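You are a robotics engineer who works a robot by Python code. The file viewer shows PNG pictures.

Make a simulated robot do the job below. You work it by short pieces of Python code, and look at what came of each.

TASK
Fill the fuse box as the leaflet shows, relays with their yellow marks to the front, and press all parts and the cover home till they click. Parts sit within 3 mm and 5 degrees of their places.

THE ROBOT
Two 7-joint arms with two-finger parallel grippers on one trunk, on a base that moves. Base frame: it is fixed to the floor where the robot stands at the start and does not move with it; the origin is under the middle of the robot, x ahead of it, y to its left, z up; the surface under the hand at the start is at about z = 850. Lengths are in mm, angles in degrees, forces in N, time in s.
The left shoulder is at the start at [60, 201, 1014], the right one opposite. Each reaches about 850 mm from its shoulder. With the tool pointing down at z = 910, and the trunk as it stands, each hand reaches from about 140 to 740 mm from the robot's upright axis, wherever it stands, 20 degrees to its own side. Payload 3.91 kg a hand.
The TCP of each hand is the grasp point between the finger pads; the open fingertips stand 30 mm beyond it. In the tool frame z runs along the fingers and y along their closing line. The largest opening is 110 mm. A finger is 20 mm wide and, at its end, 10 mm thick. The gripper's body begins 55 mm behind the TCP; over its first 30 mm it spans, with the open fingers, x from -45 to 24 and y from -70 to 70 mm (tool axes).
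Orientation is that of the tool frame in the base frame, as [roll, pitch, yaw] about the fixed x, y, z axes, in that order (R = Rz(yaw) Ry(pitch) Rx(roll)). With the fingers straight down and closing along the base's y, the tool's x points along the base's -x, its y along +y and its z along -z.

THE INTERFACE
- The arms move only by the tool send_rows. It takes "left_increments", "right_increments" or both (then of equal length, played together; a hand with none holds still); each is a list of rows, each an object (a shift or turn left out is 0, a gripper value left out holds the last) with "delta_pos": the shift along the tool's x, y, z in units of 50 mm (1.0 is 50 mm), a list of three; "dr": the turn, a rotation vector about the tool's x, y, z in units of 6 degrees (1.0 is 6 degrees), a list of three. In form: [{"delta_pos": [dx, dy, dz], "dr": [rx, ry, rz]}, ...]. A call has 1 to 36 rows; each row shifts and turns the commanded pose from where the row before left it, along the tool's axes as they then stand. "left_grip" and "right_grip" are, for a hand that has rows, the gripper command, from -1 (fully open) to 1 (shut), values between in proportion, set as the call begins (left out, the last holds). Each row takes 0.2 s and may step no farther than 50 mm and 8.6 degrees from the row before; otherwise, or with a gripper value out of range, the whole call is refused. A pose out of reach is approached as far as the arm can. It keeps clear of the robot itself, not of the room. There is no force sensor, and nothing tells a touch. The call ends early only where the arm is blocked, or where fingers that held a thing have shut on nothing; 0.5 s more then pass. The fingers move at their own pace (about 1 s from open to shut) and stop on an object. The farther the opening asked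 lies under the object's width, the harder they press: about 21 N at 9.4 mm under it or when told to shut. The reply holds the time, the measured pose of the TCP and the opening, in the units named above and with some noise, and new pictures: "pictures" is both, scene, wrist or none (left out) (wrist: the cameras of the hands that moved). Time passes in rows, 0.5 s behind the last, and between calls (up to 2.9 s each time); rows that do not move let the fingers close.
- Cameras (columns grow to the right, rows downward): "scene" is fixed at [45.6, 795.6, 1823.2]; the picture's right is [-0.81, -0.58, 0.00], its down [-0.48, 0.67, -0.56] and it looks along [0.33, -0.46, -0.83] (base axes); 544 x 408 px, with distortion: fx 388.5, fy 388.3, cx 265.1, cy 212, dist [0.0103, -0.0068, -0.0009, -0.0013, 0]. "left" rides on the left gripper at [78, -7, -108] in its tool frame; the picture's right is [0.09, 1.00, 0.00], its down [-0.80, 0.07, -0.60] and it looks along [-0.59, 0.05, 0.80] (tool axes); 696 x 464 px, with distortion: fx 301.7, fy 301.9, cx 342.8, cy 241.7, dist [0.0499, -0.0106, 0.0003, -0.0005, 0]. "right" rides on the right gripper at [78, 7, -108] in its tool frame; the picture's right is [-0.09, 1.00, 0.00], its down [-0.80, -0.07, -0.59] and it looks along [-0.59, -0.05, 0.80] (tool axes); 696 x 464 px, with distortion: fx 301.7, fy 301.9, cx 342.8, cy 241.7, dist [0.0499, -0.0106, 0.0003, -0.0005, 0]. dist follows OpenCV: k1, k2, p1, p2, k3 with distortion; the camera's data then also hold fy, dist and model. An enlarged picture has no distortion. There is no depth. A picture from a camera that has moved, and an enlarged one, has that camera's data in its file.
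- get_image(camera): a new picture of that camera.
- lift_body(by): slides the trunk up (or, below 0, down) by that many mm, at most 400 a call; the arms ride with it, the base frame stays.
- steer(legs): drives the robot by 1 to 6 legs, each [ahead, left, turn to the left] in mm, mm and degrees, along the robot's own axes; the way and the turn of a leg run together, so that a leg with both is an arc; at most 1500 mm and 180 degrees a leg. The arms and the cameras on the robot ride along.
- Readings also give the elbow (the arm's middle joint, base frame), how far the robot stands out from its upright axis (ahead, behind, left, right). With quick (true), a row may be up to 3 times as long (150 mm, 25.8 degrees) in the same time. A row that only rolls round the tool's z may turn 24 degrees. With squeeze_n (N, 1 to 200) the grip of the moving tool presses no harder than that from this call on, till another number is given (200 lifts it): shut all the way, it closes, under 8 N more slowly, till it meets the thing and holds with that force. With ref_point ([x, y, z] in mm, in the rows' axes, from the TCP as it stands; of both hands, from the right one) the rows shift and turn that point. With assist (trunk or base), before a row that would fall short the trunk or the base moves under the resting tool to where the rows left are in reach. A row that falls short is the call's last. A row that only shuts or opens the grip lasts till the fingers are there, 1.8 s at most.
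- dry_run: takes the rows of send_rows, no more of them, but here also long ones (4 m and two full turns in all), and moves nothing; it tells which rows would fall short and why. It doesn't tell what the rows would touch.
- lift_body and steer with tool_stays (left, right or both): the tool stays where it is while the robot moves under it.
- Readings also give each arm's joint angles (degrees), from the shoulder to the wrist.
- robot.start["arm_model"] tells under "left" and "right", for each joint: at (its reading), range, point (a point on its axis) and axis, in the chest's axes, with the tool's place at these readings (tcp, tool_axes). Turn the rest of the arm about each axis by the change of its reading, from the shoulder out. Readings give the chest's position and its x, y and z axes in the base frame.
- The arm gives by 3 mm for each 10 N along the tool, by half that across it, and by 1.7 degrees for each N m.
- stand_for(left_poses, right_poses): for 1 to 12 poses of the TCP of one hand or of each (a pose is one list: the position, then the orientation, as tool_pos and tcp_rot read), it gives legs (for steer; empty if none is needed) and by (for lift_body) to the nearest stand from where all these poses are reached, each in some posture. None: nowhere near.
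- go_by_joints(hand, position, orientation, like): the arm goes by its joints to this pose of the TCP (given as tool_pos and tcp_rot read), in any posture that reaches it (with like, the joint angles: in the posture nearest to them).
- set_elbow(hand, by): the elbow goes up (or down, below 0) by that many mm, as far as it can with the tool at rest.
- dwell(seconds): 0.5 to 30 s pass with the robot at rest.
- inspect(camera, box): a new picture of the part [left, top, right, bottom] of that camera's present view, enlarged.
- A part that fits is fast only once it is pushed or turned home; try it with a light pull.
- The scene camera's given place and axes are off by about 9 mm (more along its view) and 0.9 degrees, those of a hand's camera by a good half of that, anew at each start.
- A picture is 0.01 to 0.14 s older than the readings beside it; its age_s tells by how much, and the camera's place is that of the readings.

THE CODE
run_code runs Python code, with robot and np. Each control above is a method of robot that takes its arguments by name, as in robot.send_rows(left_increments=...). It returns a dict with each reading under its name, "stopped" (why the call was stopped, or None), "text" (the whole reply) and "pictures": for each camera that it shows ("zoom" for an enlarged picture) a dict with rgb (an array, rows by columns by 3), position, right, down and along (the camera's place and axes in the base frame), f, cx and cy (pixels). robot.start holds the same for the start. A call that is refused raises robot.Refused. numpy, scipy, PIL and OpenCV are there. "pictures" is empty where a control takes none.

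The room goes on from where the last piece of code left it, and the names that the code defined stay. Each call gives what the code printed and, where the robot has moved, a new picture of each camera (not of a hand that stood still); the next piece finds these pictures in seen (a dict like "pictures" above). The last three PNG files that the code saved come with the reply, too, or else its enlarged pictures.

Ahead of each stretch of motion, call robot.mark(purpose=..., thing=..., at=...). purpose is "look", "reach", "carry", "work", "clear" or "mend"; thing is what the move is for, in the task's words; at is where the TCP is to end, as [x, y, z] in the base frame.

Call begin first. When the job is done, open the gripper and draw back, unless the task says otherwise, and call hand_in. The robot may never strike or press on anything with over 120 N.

Request:
begin()

```text
The code runs in /workdir/runs/start0.
clock: 0.0
left_tool_pos: [400.3, 195.9, 1173.6]
left_tcp_rot: [180.0, -0.1, 179.9]
left_width: 110.0
left_joint angles: [-19.8, 8.7, 1.5, 80.0, -19.1, 98.4, 19.7]
left_elbow: [106.0, 301.5, 1335.7]
right_tool_pos: [358.0, -117.0, 1112.8]
right_tcp_rot: [180.0, -0.1, -179.9]
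right_width: 110.3
right_joint angles: [-23.0, 8.0, 9.7, 96.4, -18.1, 87.1, 35.5]
right_elbow: [101.8, -297.0, 1333.8]
trunk travel left (down, up): [-458.0, 132.0]
robot x, y, heading: [-1.4, -3.1, -0.1]
stands out: [448.0, 287.0, 373.0, 373.0]
chest position: [1.2, 0.9, 1014.7]
chest axes: [[1.0, 0.0, -0.0013], [0.0, 1.0, -0.0001], [0.0013, 0.0001, 1.0]]
at 0 s; pictures: scene, right, left
```

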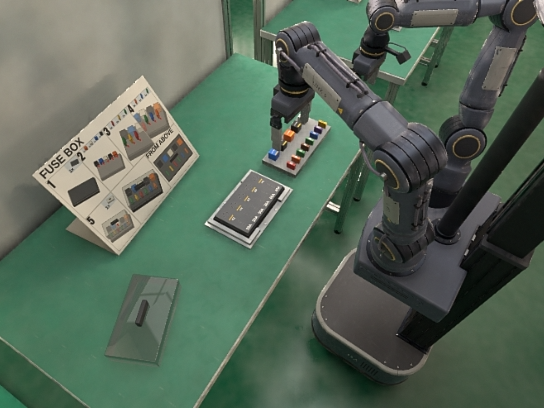

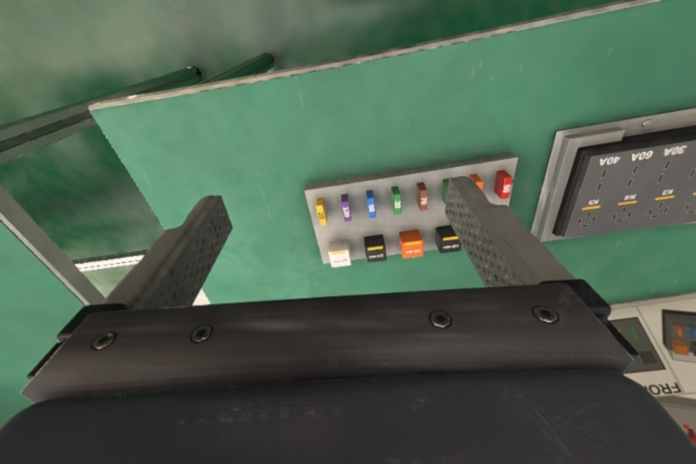

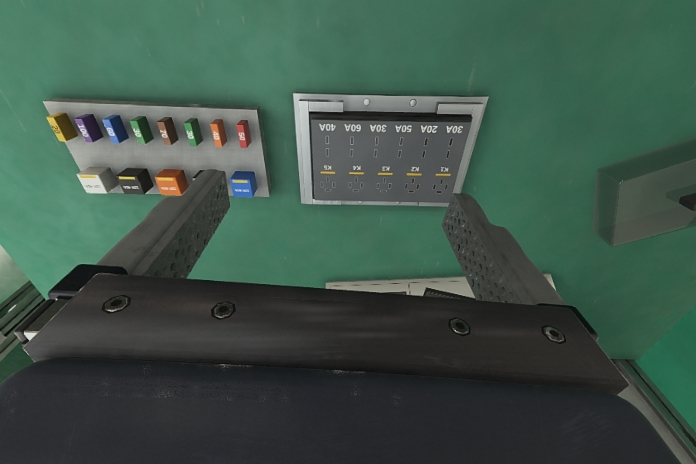

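```python
import numpy as np, cv2
from PIL import Image
print(robot.start.keys())
for k,v in robot.start['pictures'].items():
    print(k,{a:b for a,b in v.items() if a!='rgb'})
print(robot.start['arm_model'])
r=robot.inspect(camera='scene',box=[25,70,205,260])
z=r['pictures']['zoom']; print(z['rgb'].shape,{a:b for a,b in z.items() if a!='rgb'})
Image.fromarray(z['rgb']).save('a.png')
r=robot.inspect(camera='left',box=[285,80,500,220])
z=r['pictures']['zoom']; print(z['rgb'].shape);Image.fromarray(z['rgb']).save('b.png')
r=robot.inspect(camera='left',box=[35,80,280,220])
z=r['pictures']['zoom']; print(z['rgb'].shape);Image.fromarray(z['rgb']).save('c.png')
```

```text
dict_keys(['stopped', 'text', 'clock', 'left_tool_pos', 'left_tcp_rot', 'left_width', 'left_joint angles', 'left_elbow', 'right_tool_pos', 'right_tcp_rot', 'right_width', 'right_joint angles', 'right_elbow', 'trunk travel left (down, up)', 'robot x, y, heading', 'stands out', 'chest position', 'chest axes', 'pictures', 'arm_model'])
scene {'position': array([  45.6,  795.6, 1823.2]), 'right': array([-0.8116, -0.5843,  0.    ]), 'down': array([-0.4828,  0.6706, -0.5633]), 'along': array([ 0.3291, -0.4571, -0.8263]), 'f': 388.5, 'cx': 265.1, 'cy': 212.0, 'fy': 388.3, 'dist': array([ 0.0103, -0.0068, -0.0009, -0.0013,  0.    ]), 'model': 'radial', 'age_s': 0.045}
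right {'position': array([ 280.9, -111.2, 1223. ]), 'right': array([ 0.0869,  0.9962, -0.0015]), 'down': array([ 0.8019, -0.0691,  0.5934]), 'along': array([ 0.5911, -0.0527, -0.8048]), 'f': 301.7, 'cx': 342.8, 'cy': 241.7, 'fy': 301.9, 'dist': array([ 0.0499, -0.0106,  0.0003, -0.0005,  0.    ]), 'model': 'radial', 'age_s': 0.045}
left {'position': array([ 322.8,  188.1, 1283.1]), 'right': array([-8.840e-02,  9.961e-01,  5.000e-04]), 'down': array([0.8019, 0.0709, 0.5933]), 'along': array([ 0.5909,  0.0528, -0.805 ]), 'f': 301.7, 'cx': 342.8, 'cy': 241.7, 'fy': 301.9, 'dist': array([ 0.0499, -0.0106,  0.0003, -0.0005,  0.    ]), 'model': 'radial', 'age_s': 0.028}
{'left': {'at': [-19.83, 8.7, 1.47, 80.0, -19.07, 98.37, 19.66], 'range': [[-129.0, 129.0], [-84.0, 118.0], [-147.0, 147.0], [2.0, 152.0], [-164.0, 164.0], [-115.0, 115.0], [-172.0, 172.0]], 'point': [[58.9, 146.1, -150.9], [58.7, 201.3, 0.3], [73.0, 230.7, 96.3], [106.4, 299.5, 320.2], [199.4, 266.3, 334.9], [397.0, 195.6, 366.1], [397.1, 195.6, 296.1]], 'axis': [[-0.0012, 0.3428, 0.9394], [0.3396, 0.8837, -0.322], [-0.141, -0.2906, -0.9464], [0.3633, 0.874, -0.3226], [-0.9314, 0.3329, -0.147], [0.3365, 0.9417, 0.0007], [-0.0016, -0.0002, 1.0]], 'slides': [False, False, False, False, False, False, False], 'tcp': [397.3, 195.7, 161.1], 'tool_axes': [[-1.0, 0.0, -0.0016], [0.0, 1.0, 0.0002], [0.0016, 0.0002, -1.0]]}, 'right': {'at': [-23.02, 7.98, 9.73, 96.39, -18.13, 87.11, 35.52], 'range': [[-129.0, 129.0], [-84.0, 118.0], [-147.0, 147.0], [2.0, 152.0], [-164.0, 164.0], [-115.0, 115.0], [-172.0, 172.0]], 'point': [[58.9, -146.3, -150.9], [58.7, -201.5, 0.3], [71.5, -230.8, 96.5], [101.5, -299.1, 321.0], [182.7, -241.2, 316.1], [355.1, -118.1, 305.7], [355.2, -118.1, 235.7]], 'axis': [[0.0012, 0.343, -0.9393],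 [-0.3914, 0.8646, 0.3152], [0.1266, -0.2887, 0.949], [-0.5398, 0.7826, 0.3101], [0.813, 0.5802, -0.0492], [-0.581, 0.8139, -0.0008], [0.0015, 0.0001, -1.0]], 'slides': [False, False, False, False, False, False, False], 'tcp': [355.4, -118.1, 100.7], 'tool_axes': [[-1.0, 0.0, -0.0015], [0.0, 1.0, 0.0001], [0.0015, 0.0001, -1.0]]}}
(410, 544, 3) {'position': array([  45.6,  795.6, 1823.2]), 'right': array([-0.8116, -0.5843,  0.    ]), 'down': array([-0.4828,  0.6706, -0.5633]), 'along': array([ 0.3291, -0.4571, -0.8263]), 'f': 838.8, 'cx': 594.3, 'cy': 305.7, 'age_s': 0.045}
(460, 696, 3)
(460, 696, 3)
at 0 s; pictures: a.png, b.png, c.png
```

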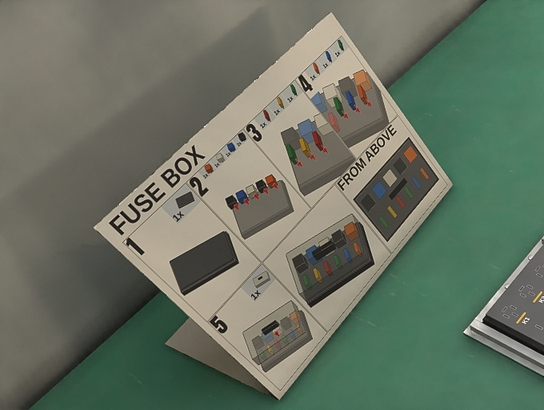

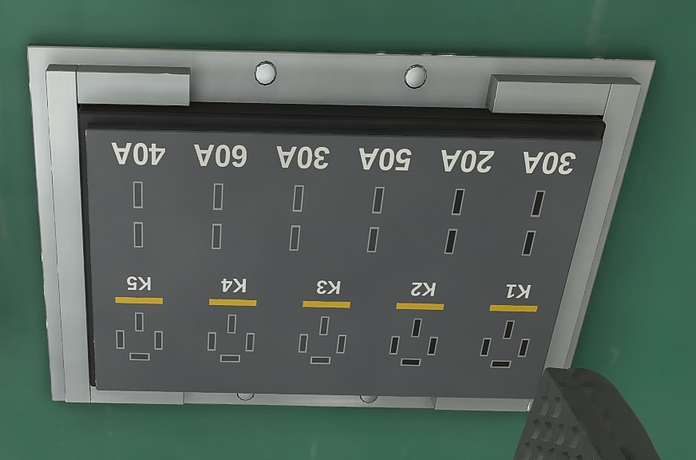

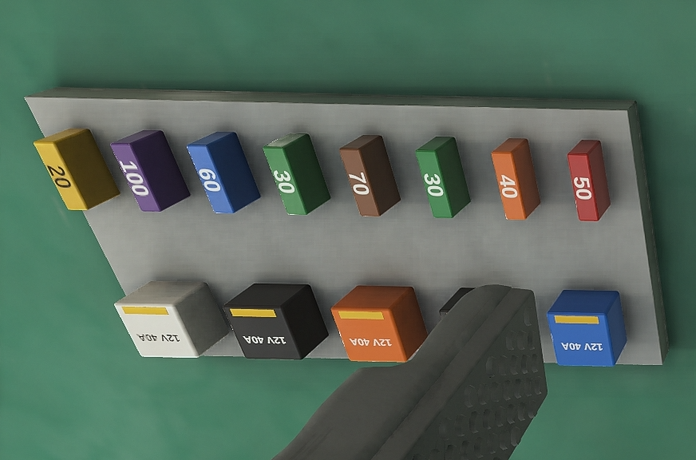

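```python
def zoom(cam,box,name=None,scale=1):
    r=robot.inspect(camera=cam,box=box)
    z=r['pictures']['zoom']
    if name:
        im=Image.fromarray(z['rgb'])
        if scale!=1: im=im.resize((int(im.width*scale),int(im.height*scale)),Image.LANCZOS)
        im.save(name)
    return z
z1=zoom('scene',[70,125,140,178],'a.png',2)
z2=zoom('scene',[100,80,180,165],'b.png',2)
z3=zoom('scene',[115,125,205,215],'c.png',2)
```

```text
at 0 s; pictures: a.png, b.png, c.png
```

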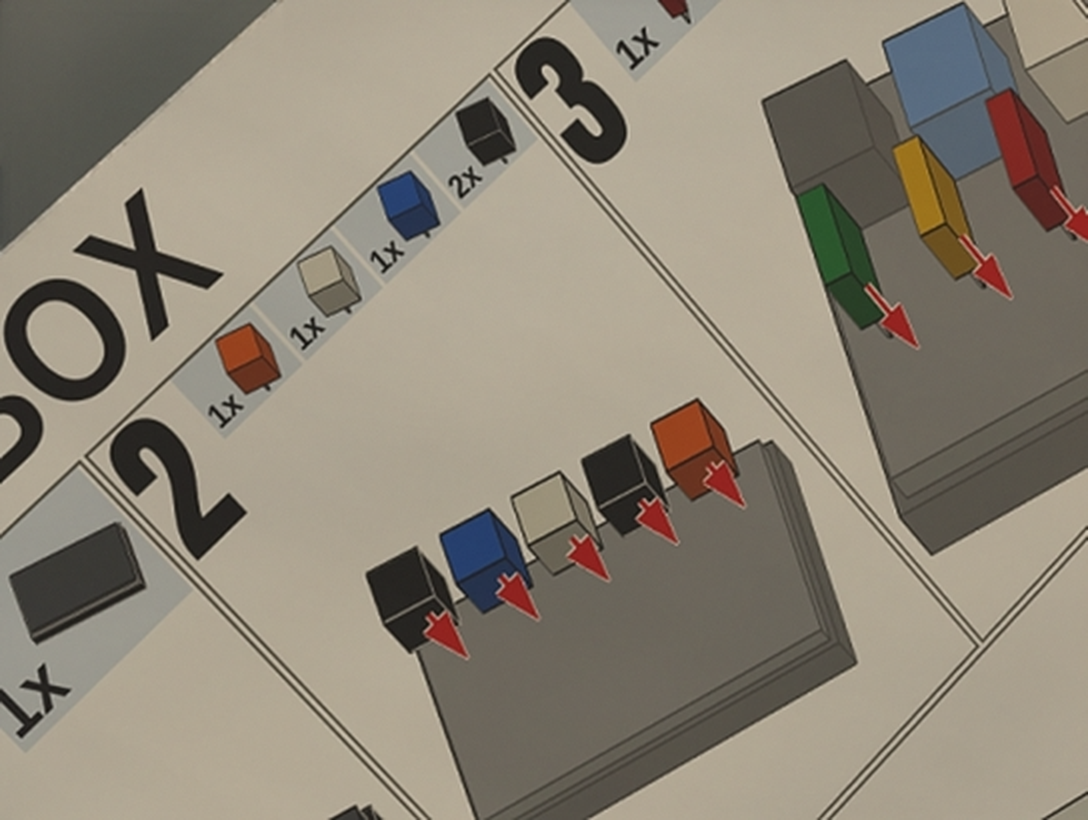

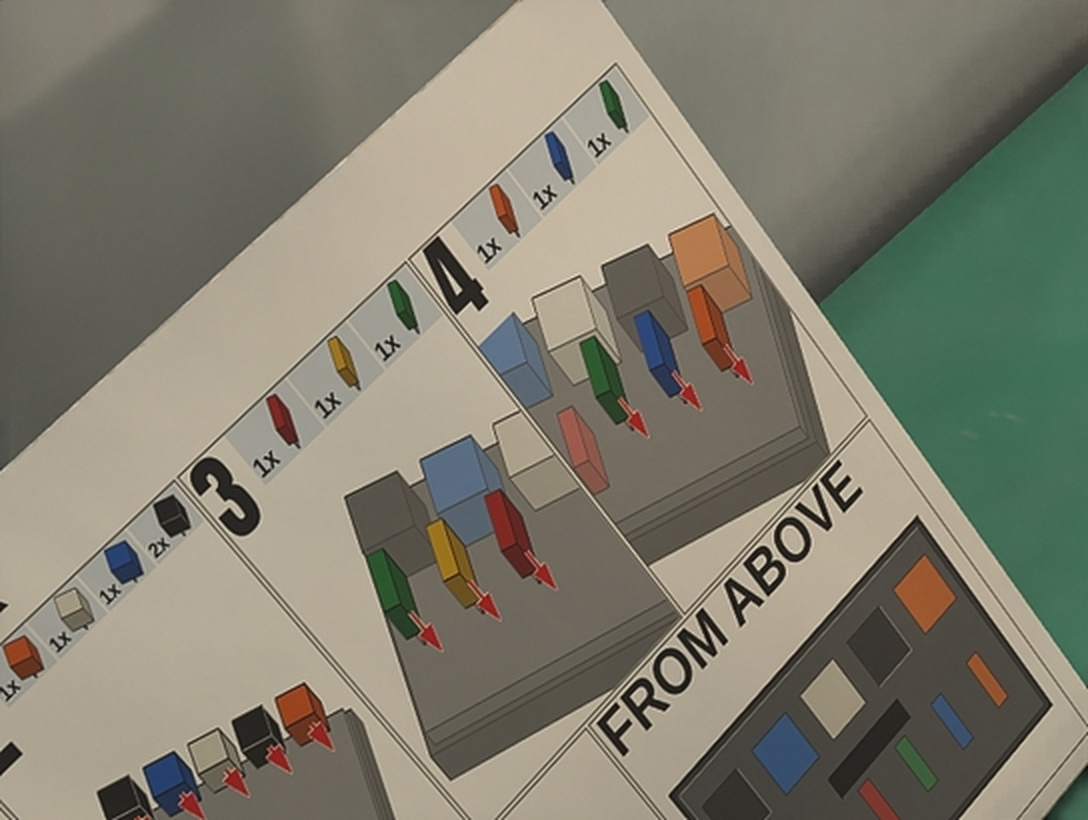

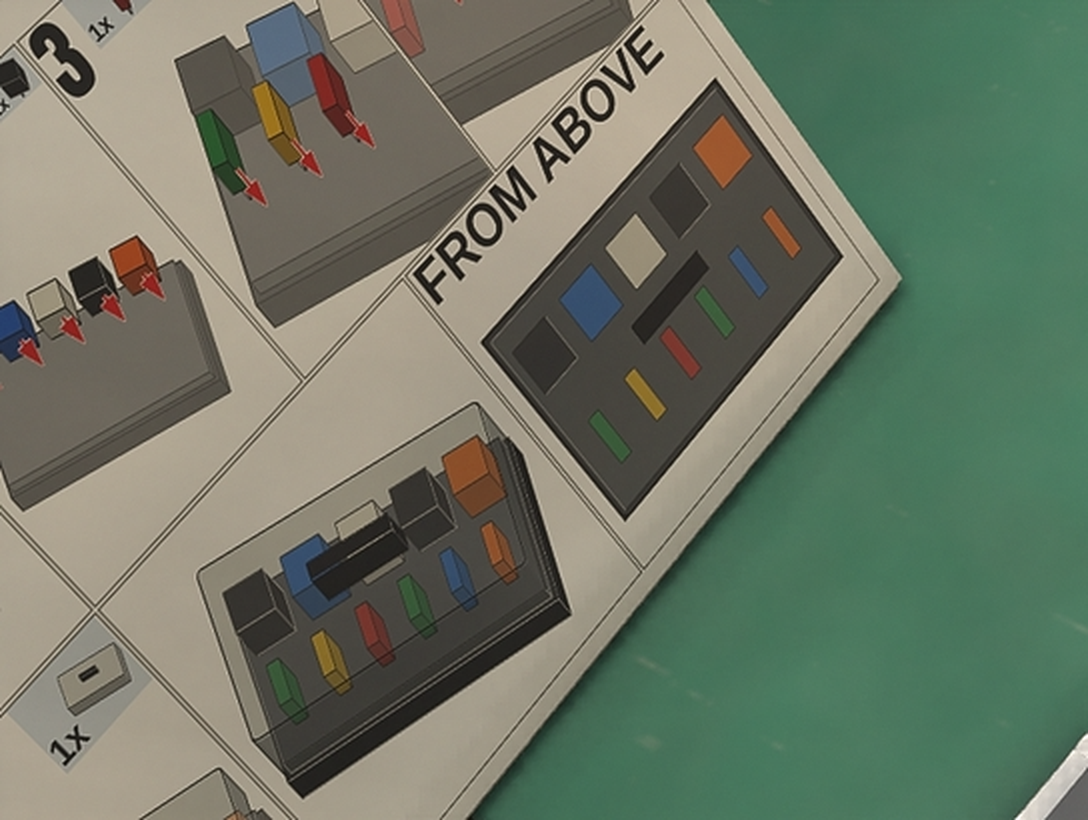

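```python
zs_tray=zoom('scene',[250,105,345,180],'a.png',2)
zs_box=zoom('scene',[195,160,305,255],'b.png',2)
zs_cover=zoom('scene',[85,265,205,375],'c.png',2)
```

```text
at 0 s; pictures: a.png, b.png, c.png
```

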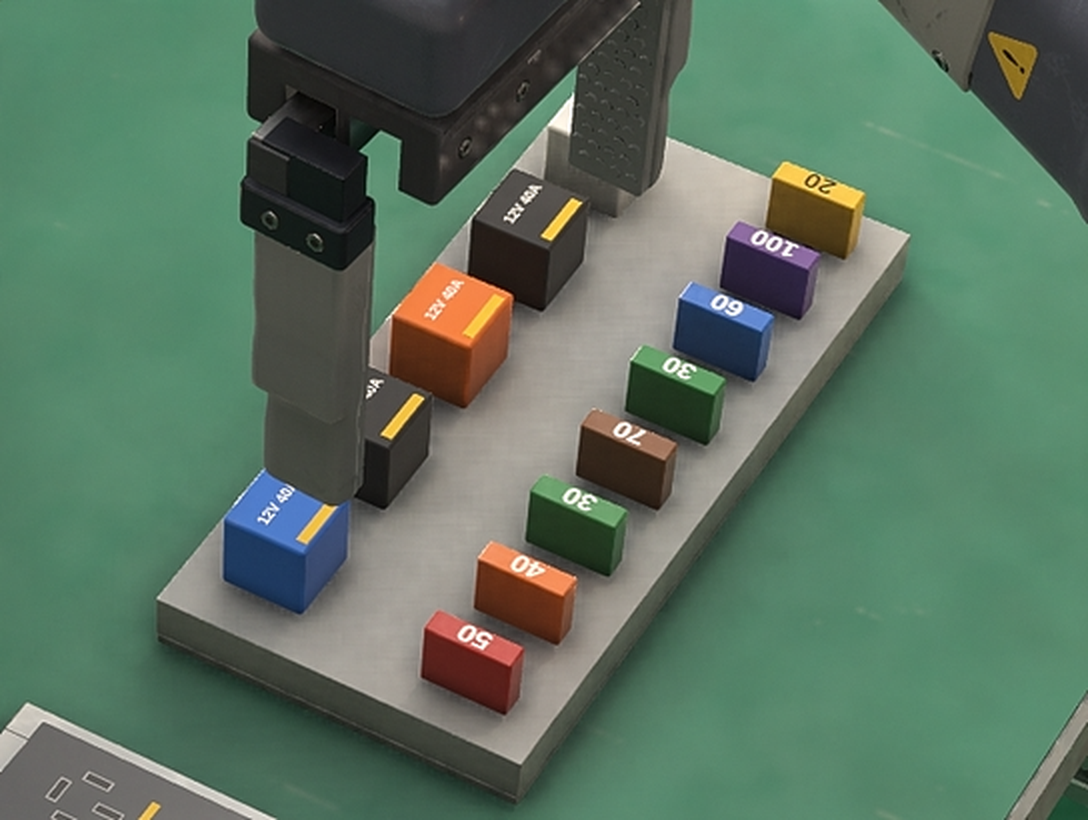

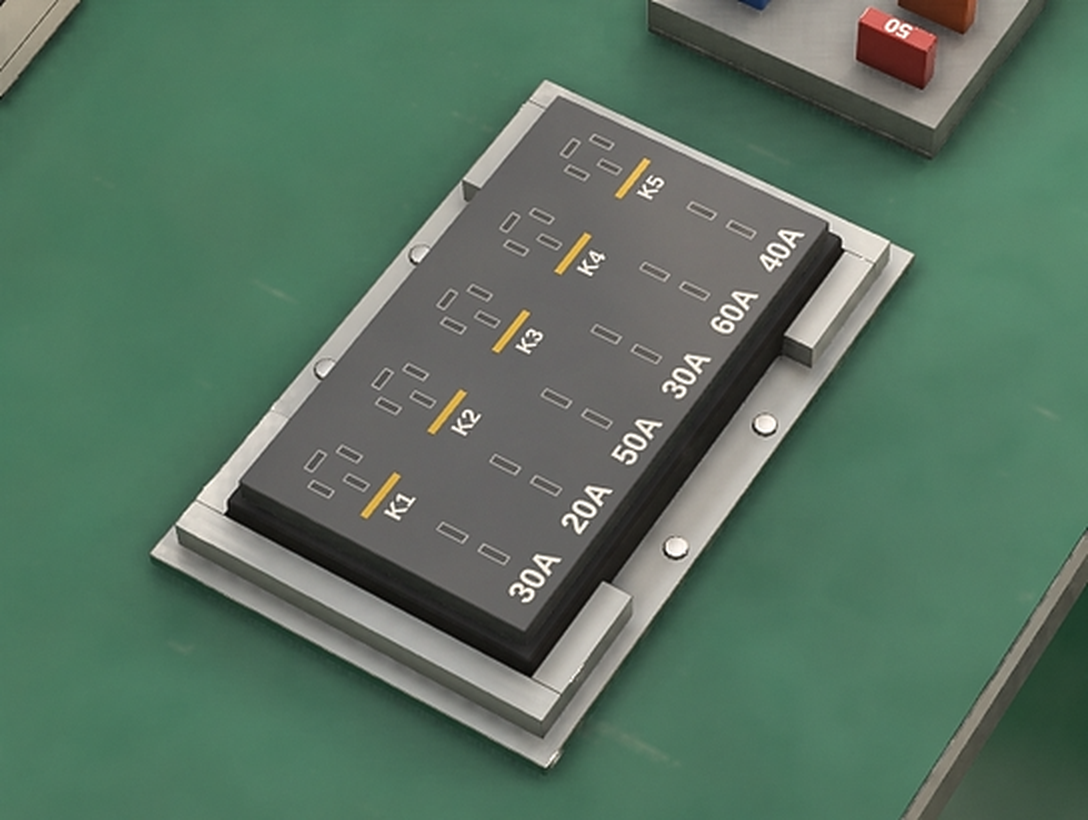

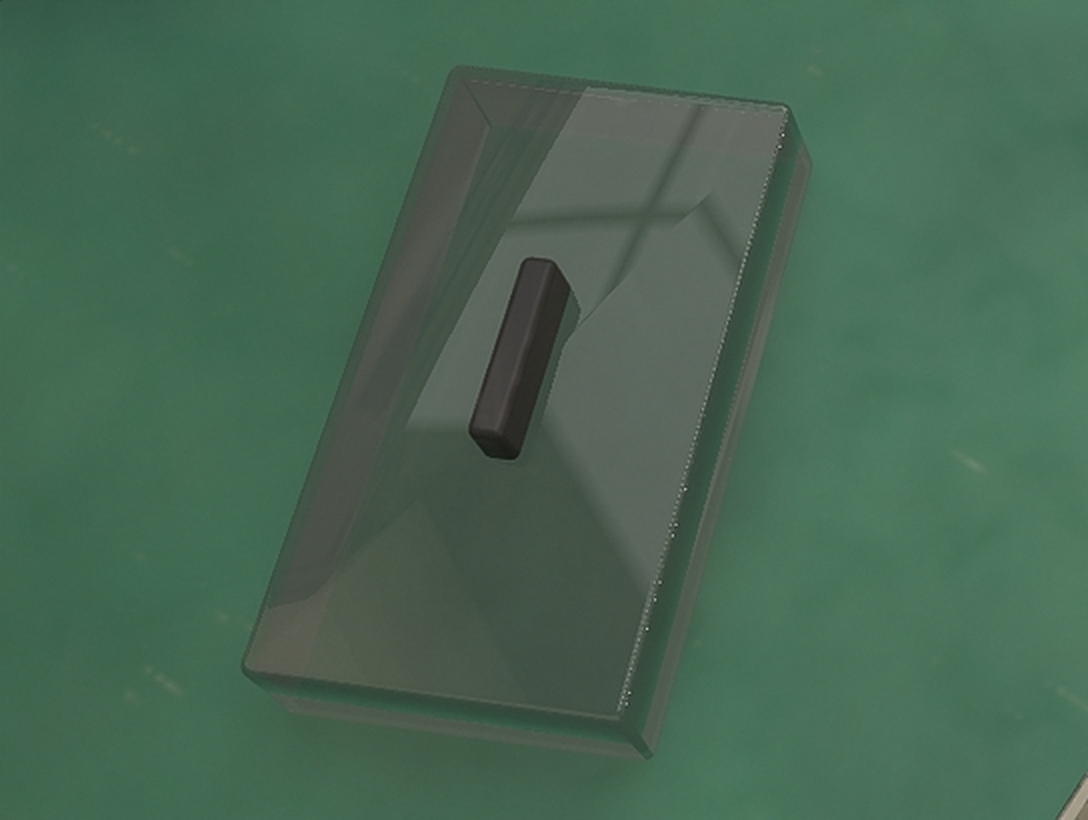

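```python
zr_tray1=zoom('right',[295,170,425,280],'a.png',1.6)
zr_tray2=zoom('right',[390,150,525,270],'b.png',1.6)
zr_box=zoom('right',[525,100,696,250],'c.png',1.6)
```

```text
at 0 s; pictures: a.png, b.png, c.png
```

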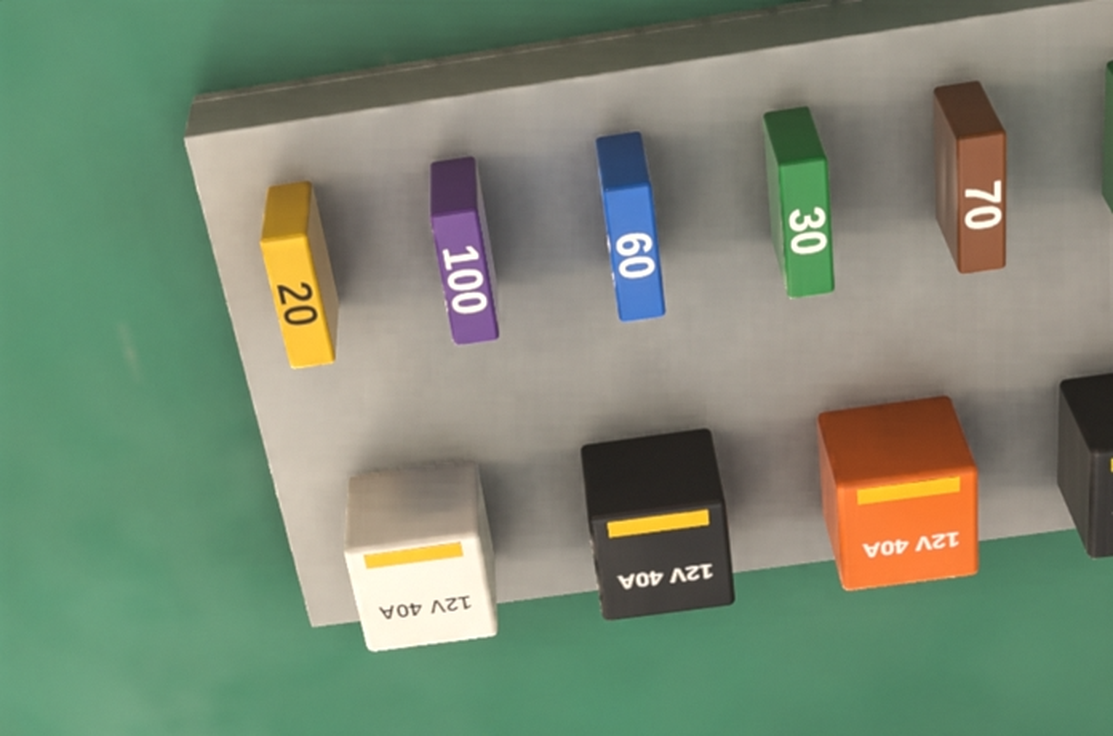

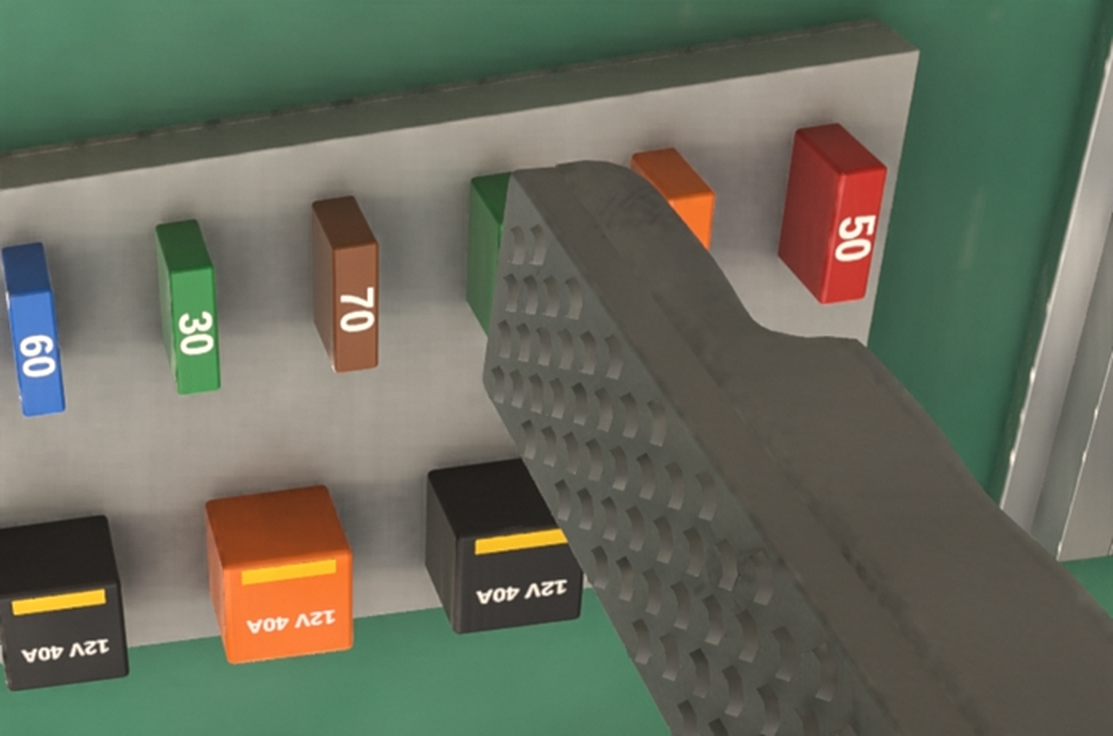

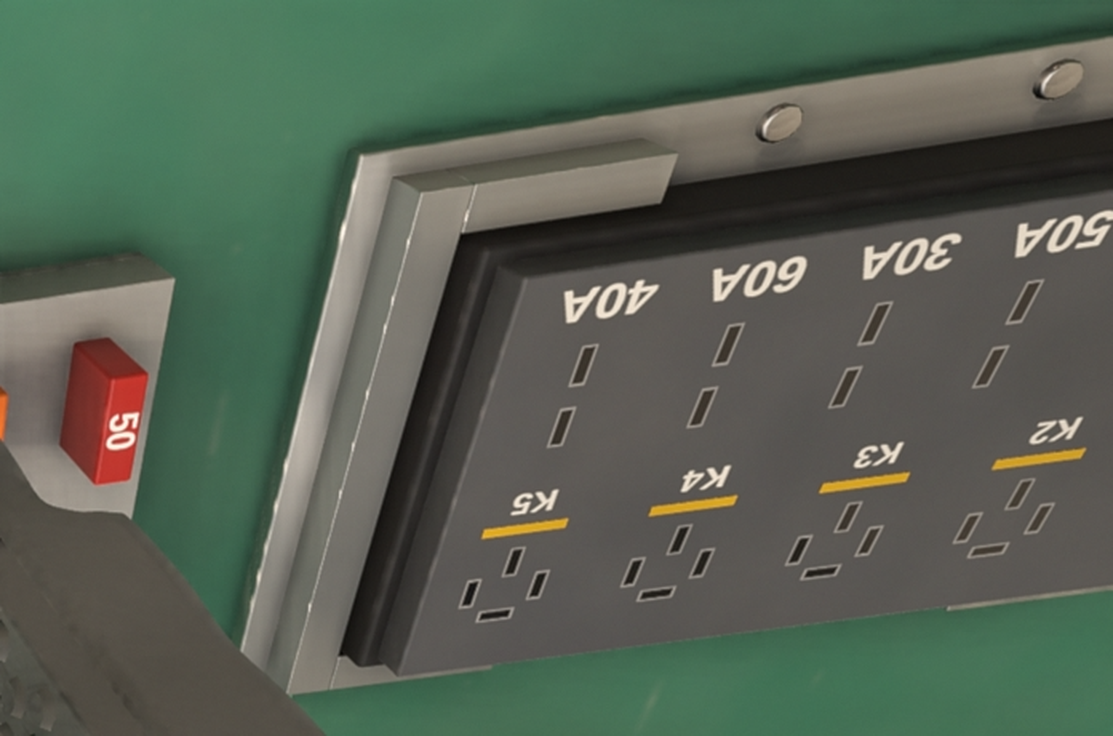

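```python
from scipy.spatial.transform import Rotation as Rot
from scipy.optimize import least_squares
np.set_printoptions(precision=2,suppress=True,linewidth=160)
def camR(p):
    R=np.stack([p['right'],p['down'],p['along']],1)
    u,s,vt=np.linalg.svd(R); return u@vt
def norm_xy(p,uv):
    uv=np.asarray(uv,float).reshape(-1,2)
    K=np.array([[p['f'],0,p['cx']],[0,p.get('fy',p['f']),p['cy']],[0,0,1]])
    d=np.array(p['dist']) if 'dist' in p and p['dist'] is not None else np.zeros(5)
    return cv2.undistortPoints(uv.reshape(-1,1,2),K,d).reshape(-1,2)
def ray(p,uv):
    n=norm_xy(p,uv)[0]; d=camR(p)@np.array([n[0],n[1],1]); return np.array(p['position'],float),d/np.linalg.norm(d)
def onz(p,uv,z):
    o,d=ray(p,uv); return o+d*(z-o[2])/d[2]
def tri(obs):
    A=np.zeros((3,3));b=np.zeros(3);rs=[ray(p,uv) for p,uv in obs]
    for o,d in rs:
        M=np.eye(3)-np.outer(d,d);A+=M;b+=M@o
    X=np.linalg.solve(A,b)
    return X,[round(float(np.linalg.norm(np.cross(X-o,d))),2) for o,d in rs]
def proj(p,X):
    X=np.asarray(X,float).reshape(-1,3)
    c=(X-p['position'])@camR(p)
    K=np.array([[p['f'],0,p['cx']],[0,p.get('fy',p['f']),p['cy']],[0,0,1]])
    d=np.array(p['dist']) if 'dist' in p and p['dist'] is not None else np.zeros(5)
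    return cv2.projectPoints(c,np.zeros(3),np.zeros(3),K,d)[0].reshape(-1,2)
zl_box=zoom('left',[285,80,500,220]); zl_tray=zoom('left',[35,80,280,220])
A=np.array
print('K5',tri([(zs_box,A([632,178])/2),(zl_box,[139,300]),(zr_box,A([525,528])/1.6)]))
print('K2',tri([(zs_box,A([447,412])/2),(zl_box,[420,306]),(zr_box,A([1038,459])/1.6)]))
print('K1',tri([(zs_box,A([380,496])/2),(zl_box,[513,308])]))
print('K5 hands',tri([(zl_box,[139,300]),(zr_box,A([525,528])/1.6)]))
print('orange mark',tri([(zs_tray,A([484,317])/2),(zl_tray,[361,315]),(zr_tray1,A([908,490])/1.6)]))
print('orange mark',tri([(zl_tray,[361,315]),(zr_tray1,A([908,490])/1.6)]))
print('black mark',tri([(zs_tray,A([561,219])/2),(zl_tray,[253,313]),(zr_tray1,A([658,523])/1.6)]))
print('blue mark',tri([(zs_tray,A([318,521])/2),(zl_tray,[577,320])]))
print('white mark',tri([(zl_tray,[146,311]),(zr_tray1,A([413,555])/1.6)]))
print('50',tri([(zs_tray,A([474,637])/2),(zl_tray,[583,188]),(zr_tray2,A([853,238])/1.6)]))
print('20',tri([(zs_tray,A([819,184])/2),(zl_tray,[59,176]),(zr_tray1,A([297,303])/1.6)]))
print('tray corner',tri([(zs_tray,A([519,765])/2),(zl_tray,[628,110]),(zr_tray2,A([918,50])/1.6)]))
print('plate corner',tri([(zs_box,A([914,256])/2),(zl_box,[28,46]),(zr_box,A([359,155])/1.6)]))
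for i in range(4):
    r=robot.get_image(camera='left'); print(r['text'][:300] if i==0 else '', r['pictures']['left']['position'],r['pictures']['left']['along']*100)
print(r.keys())
```

```text
K5 (array([503.07, 184.21, 879.02]), [1.67, 3.46, 3.32])
K2 (array([494.12, 305.79, 879.1 ]), [0.77, 2.25, 2.71])
K1 (array([490.46, 346.53, 877.72]), [0.76, 0.76])
K5 hands (array([500.69, 181.87, 883.79]), [2.77, 2.77])
orange mark (array([531.19, -38.2 , 888.48]), [4.13, 5.19, 5.07])
orange mark (array([527.01, -38.79, 896.14]), [3.85, 3.85])
black mark (array([535.16, -89.  , 888.42]), [4.51, 5.61, 5.25])
blue mark (array([529.07,  56.04, 873.91]), [1.25, 1.25])
white mark (array([ 534.27, -138.84,  896.27]), [4.41, 4.41])
50 (array([462.51,  71.1 , 883.61]), [2.49, 4.41, 3.81])
20 (array([ 479.72, -156.95,  882.12]), [4.99, 6.4, 5.35])
tray corner (array([434.14,  87.46, 860.3 ]), [2.17, 4.51, 3.61])
plate corner (array([412.56, 132.42, 846.65]), [1.73, 4.07, 3.44])
taken [ 322.8  188.1 1283.1] [ 59.09   5.28 -80.5 ]
 [ 322.8  188.1 1283.1] [ 59.09   5.28 -80.5 ]
 [ 322.8  188.1 1283.1] [ 59.09   5.28 -80.5 ]
 [ 322.8  188.1 1283.1] [ 59.09   5.28 -80.5 ]
dict_keys(['stopped', 'text', 'taken', 'pictures'])
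at 0 s; pictures: 014_zoom.png, 015_zoom.png
```

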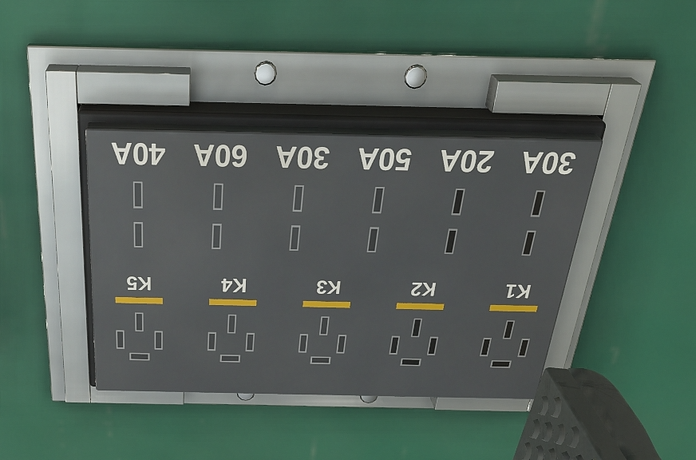

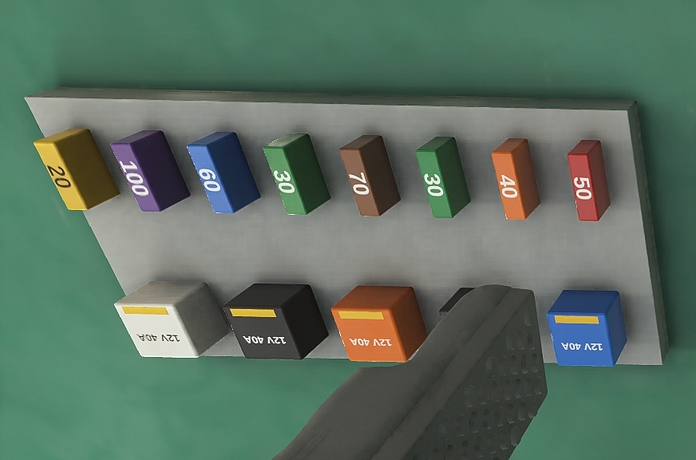

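```python
import time
def hires(cam,box,k=5):
    W,H=(544,408) if cam=='scene' else (696,464)
    tw,th=W/k,H/k
    l,t,r_,b=box
    l=max(0,l);t=max(0,t);r_=min(W,r_);b=min(H,b)
    nx=max(1,int(np.ceil((r_-l-8)/(tw-8))));ny=max(1,int(np.ceil((b-t-8)/(th-8))))
    xs=np.linspace(l,r_-tw,nx) if nx>1 else [min(max(0,(l+r_-tw)/2),W-tw)]
    ys=np.linspace(t,b-th,ny) if ny>1 else [min(max(0,(t+b-th)/2),H-th)]
    tiles=[zoom(cam,[int(x),int(y),int(x+tw),int(y+th)]) for y in ys for x in xs]
    f=np.median([z['f'] for z in tiles])
    x0=min(-z['cx']/z['f'] for z in tiles);x1=max((z['rgb'].shape[1]-1-z['cx'])/z['f'] for z in tiles)
    y0=min(-z['cy']/z['f'] for z in tiles);y1=max((z['rgb'].shape[0]-1-z['cy'])/z['f'] for z in tiles)
    w=int((x1-x0)*f)+1;h=int((y1-y0)*f)+1;cx=-x0*f;cy=-y0*f
    acc=np.zeros((h,w,3),np.float32);wt=np.zeros((h,w),np.float32)
    for z in tiles:
        s=f/z['f'];M=np.array([[s,0,cx-s*z['cx']],[0,s,cy-s*z['cy']]])
        hh,ww=z['rgb'].shape[:2]
        m=np.minimum(np.minimum(np.arange(ww),np.arange(ww)[::-1])[None,:],np.minimum(np.arange(hh),np.arange(hh)[::-1])[:,None]).clip(0,20).astype(np.float32)
        mm=cv2.warpAffine(m,M,(w,h))
        acc+=cv2.warpAffine(z['rgb'].astype(np.float32),M,(w,h),flags=cv2.INTER_CUBIC,borderMode=cv2.BORDER_REPLICATE)*mm[...,None];wt+=mm
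    out=dict(tiles[0]);out.update(rgb=(acc/np.maximum(wt,1e-6)[...,None]).clip(0,255).astype(np.uint8),f=f,cx=cx,cy=cy)
    return out
def save(a,name,scale=1):
    im=Image.fromarray(a['rgb'] if isinstance(a,dict) else a)
    if scale!=1: im=im.resize((int(im.width*scale),int(im.height*scale)),Image.LANCZOS)
    im.save(name)
def ortho(p,c,yaw,z,sx,sy,res):
    # picture: up = +x local, right = -y local
    h=int(sx*res);w=int(sy*res)
    a=(h/2-np.arange(h))/res;b=(w/2-np.arange(w))/res
    aa,bb=np.meshgrid(a,b,indexing='ij');cs,sn=np.cos(np.radians(yaw)),np.sin(np.radians(yaw))
    X=np.stack([c[0]+cs*aa-sn*bb,c[1]+sn*aa+cs*bb,np.full_like(aa,z)],-1)
    q=(X-p['position'])@camR(p)
    u=(q[...,0]/q[...,2]*p['f']+p['cx']).astype(np.float32);v=(q[...,1]/q[...,2]*p['f']+p['cy']).astype(np.float32)
    return cv2.remap(p['rgb'],u,v,cv2.INTER_CUBIC)
t=time.time()
L0=hires('left',[35,85,500,260],5); print(time.time()-t,L0['rgb'].shape,L0['f'],L0['cx'],L0['cy'])
R0=hires('right',[180,100,696,280],5)
S0=hires('scene',[195,105,345,255],6)
S0c=hires('scene',[95,265,190,372],6)
L0c=hires('left',[580,125,696,255],5)
print(time.time()-t)
save(ortho(L0,[485,264],4.3,879,140,240,5),'a.png')
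save(L0,'b.png',0.6)
save(ortho(S0,[485,264],4.3,879,140,240,5),'c.png')
```

```text
9.35286259651184 (872, 2297, 3) 1518.3000000000002 1510.2941998418141 780.4345794392524
42.601731061935425
at 0 s; pictures: a.png, b.png, c.png
```

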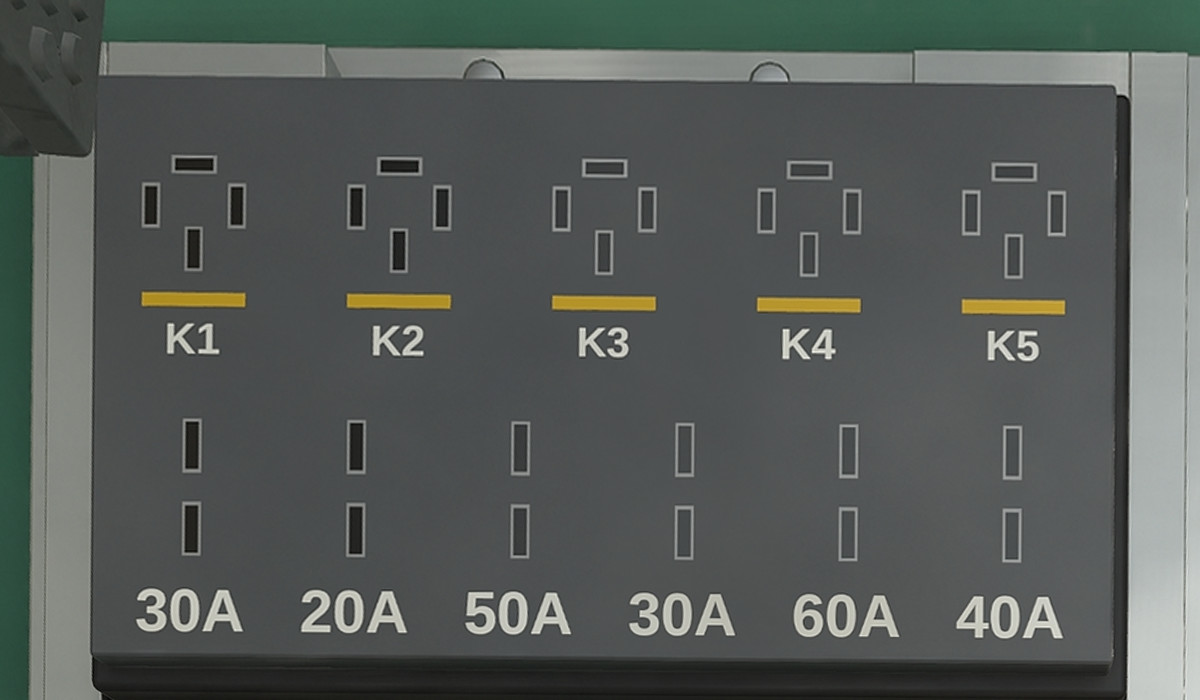

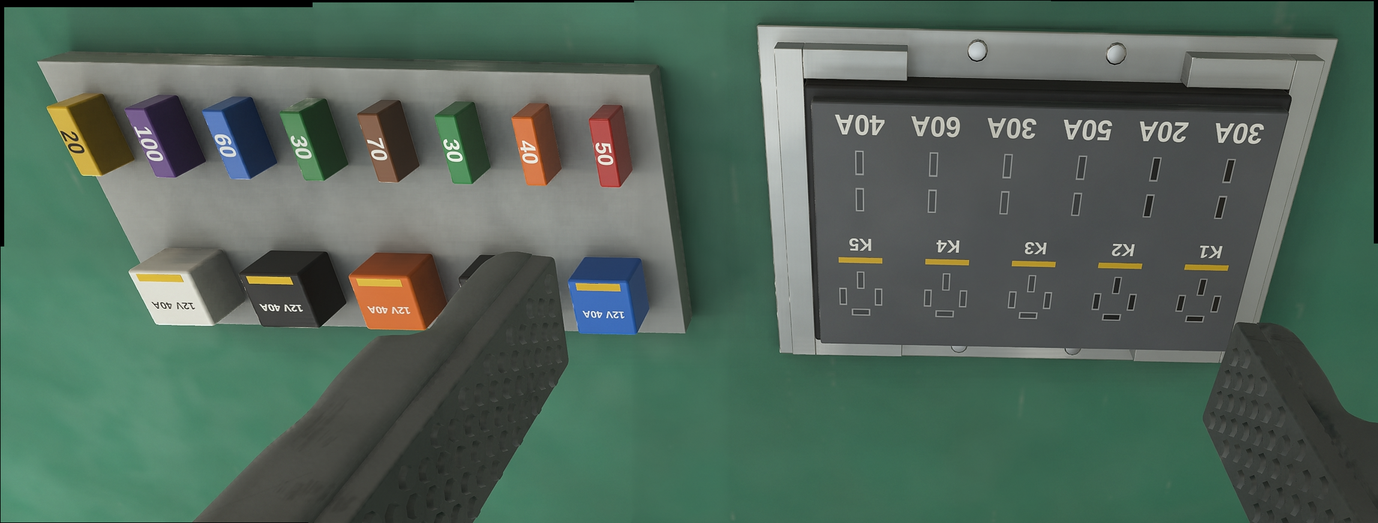

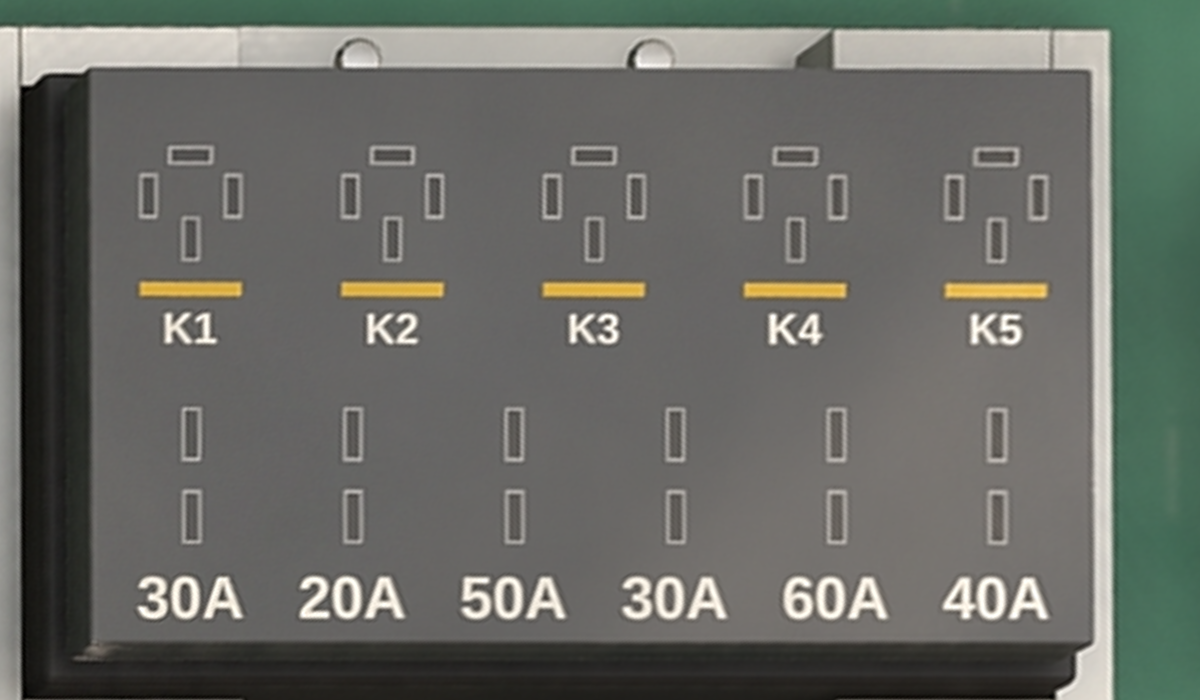

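```python
save(ortho(R0,[505,-35],4.3,890,150,290,4.5),'a.png')
save(ortho(L0,[505,-35],4.3,890,150,290,4.5),'b.png')
Lf1=hires('left',[150,155,245,260],6);Lf2=hires('left',[430,180,530,290],6)
h=max(Lf1['rgb'].shape[0],Lf2['rgb'].shape[0])
def pad(a,h): return np.pad(a,((0,h-a.shape[0]),(0,0),(0,0)))
def bright(a,g=0.6): return (255*(a/255.)**g).astype(np.uint8)
save(bright(np.hstack([pad(Lf1['rgb'],h),pad(Lf2['rgb'],h)])),'c.png');print(Lf1['rgb'].shape,Lf2['rgb'].shape)
def poseR(rpy): return Rot.from_euler('xyz',rpy,degrees=True).as_matrix()
P=A(robot.start['left_tool_pos']);Rt=poseR(robot.start['left_tcp_rot'])
for Lf,s in((Lf1,-1),(Lf2,1)):
    print(proj(Lf,[P+Rt@A([x,55*s,z]) for x in(10,-10) for z in (30,0)]))
print(Rt.T@(L0['position']-P),Rt.T@camR(L0)*100)
```

```text
(622, 700, 3) (652, 700, 3)
[[568.36 126.94]
 [445.71 308.88]
 [595.1  334.09]
 [487.72 536.72]]
[[196.99  86.59]
 [317.19 279.63]
 [131.31 278.53]
 [230.52 487.93]]
[  77.68   -7.94 -109.36] [[  9.01 -80.07 -59.22]
 [ 99.59   7.23   5.39]
 [ -0.03 -59.47  80.4 ]]
at 0 s; pictures: a.png, b.png, c.png
```

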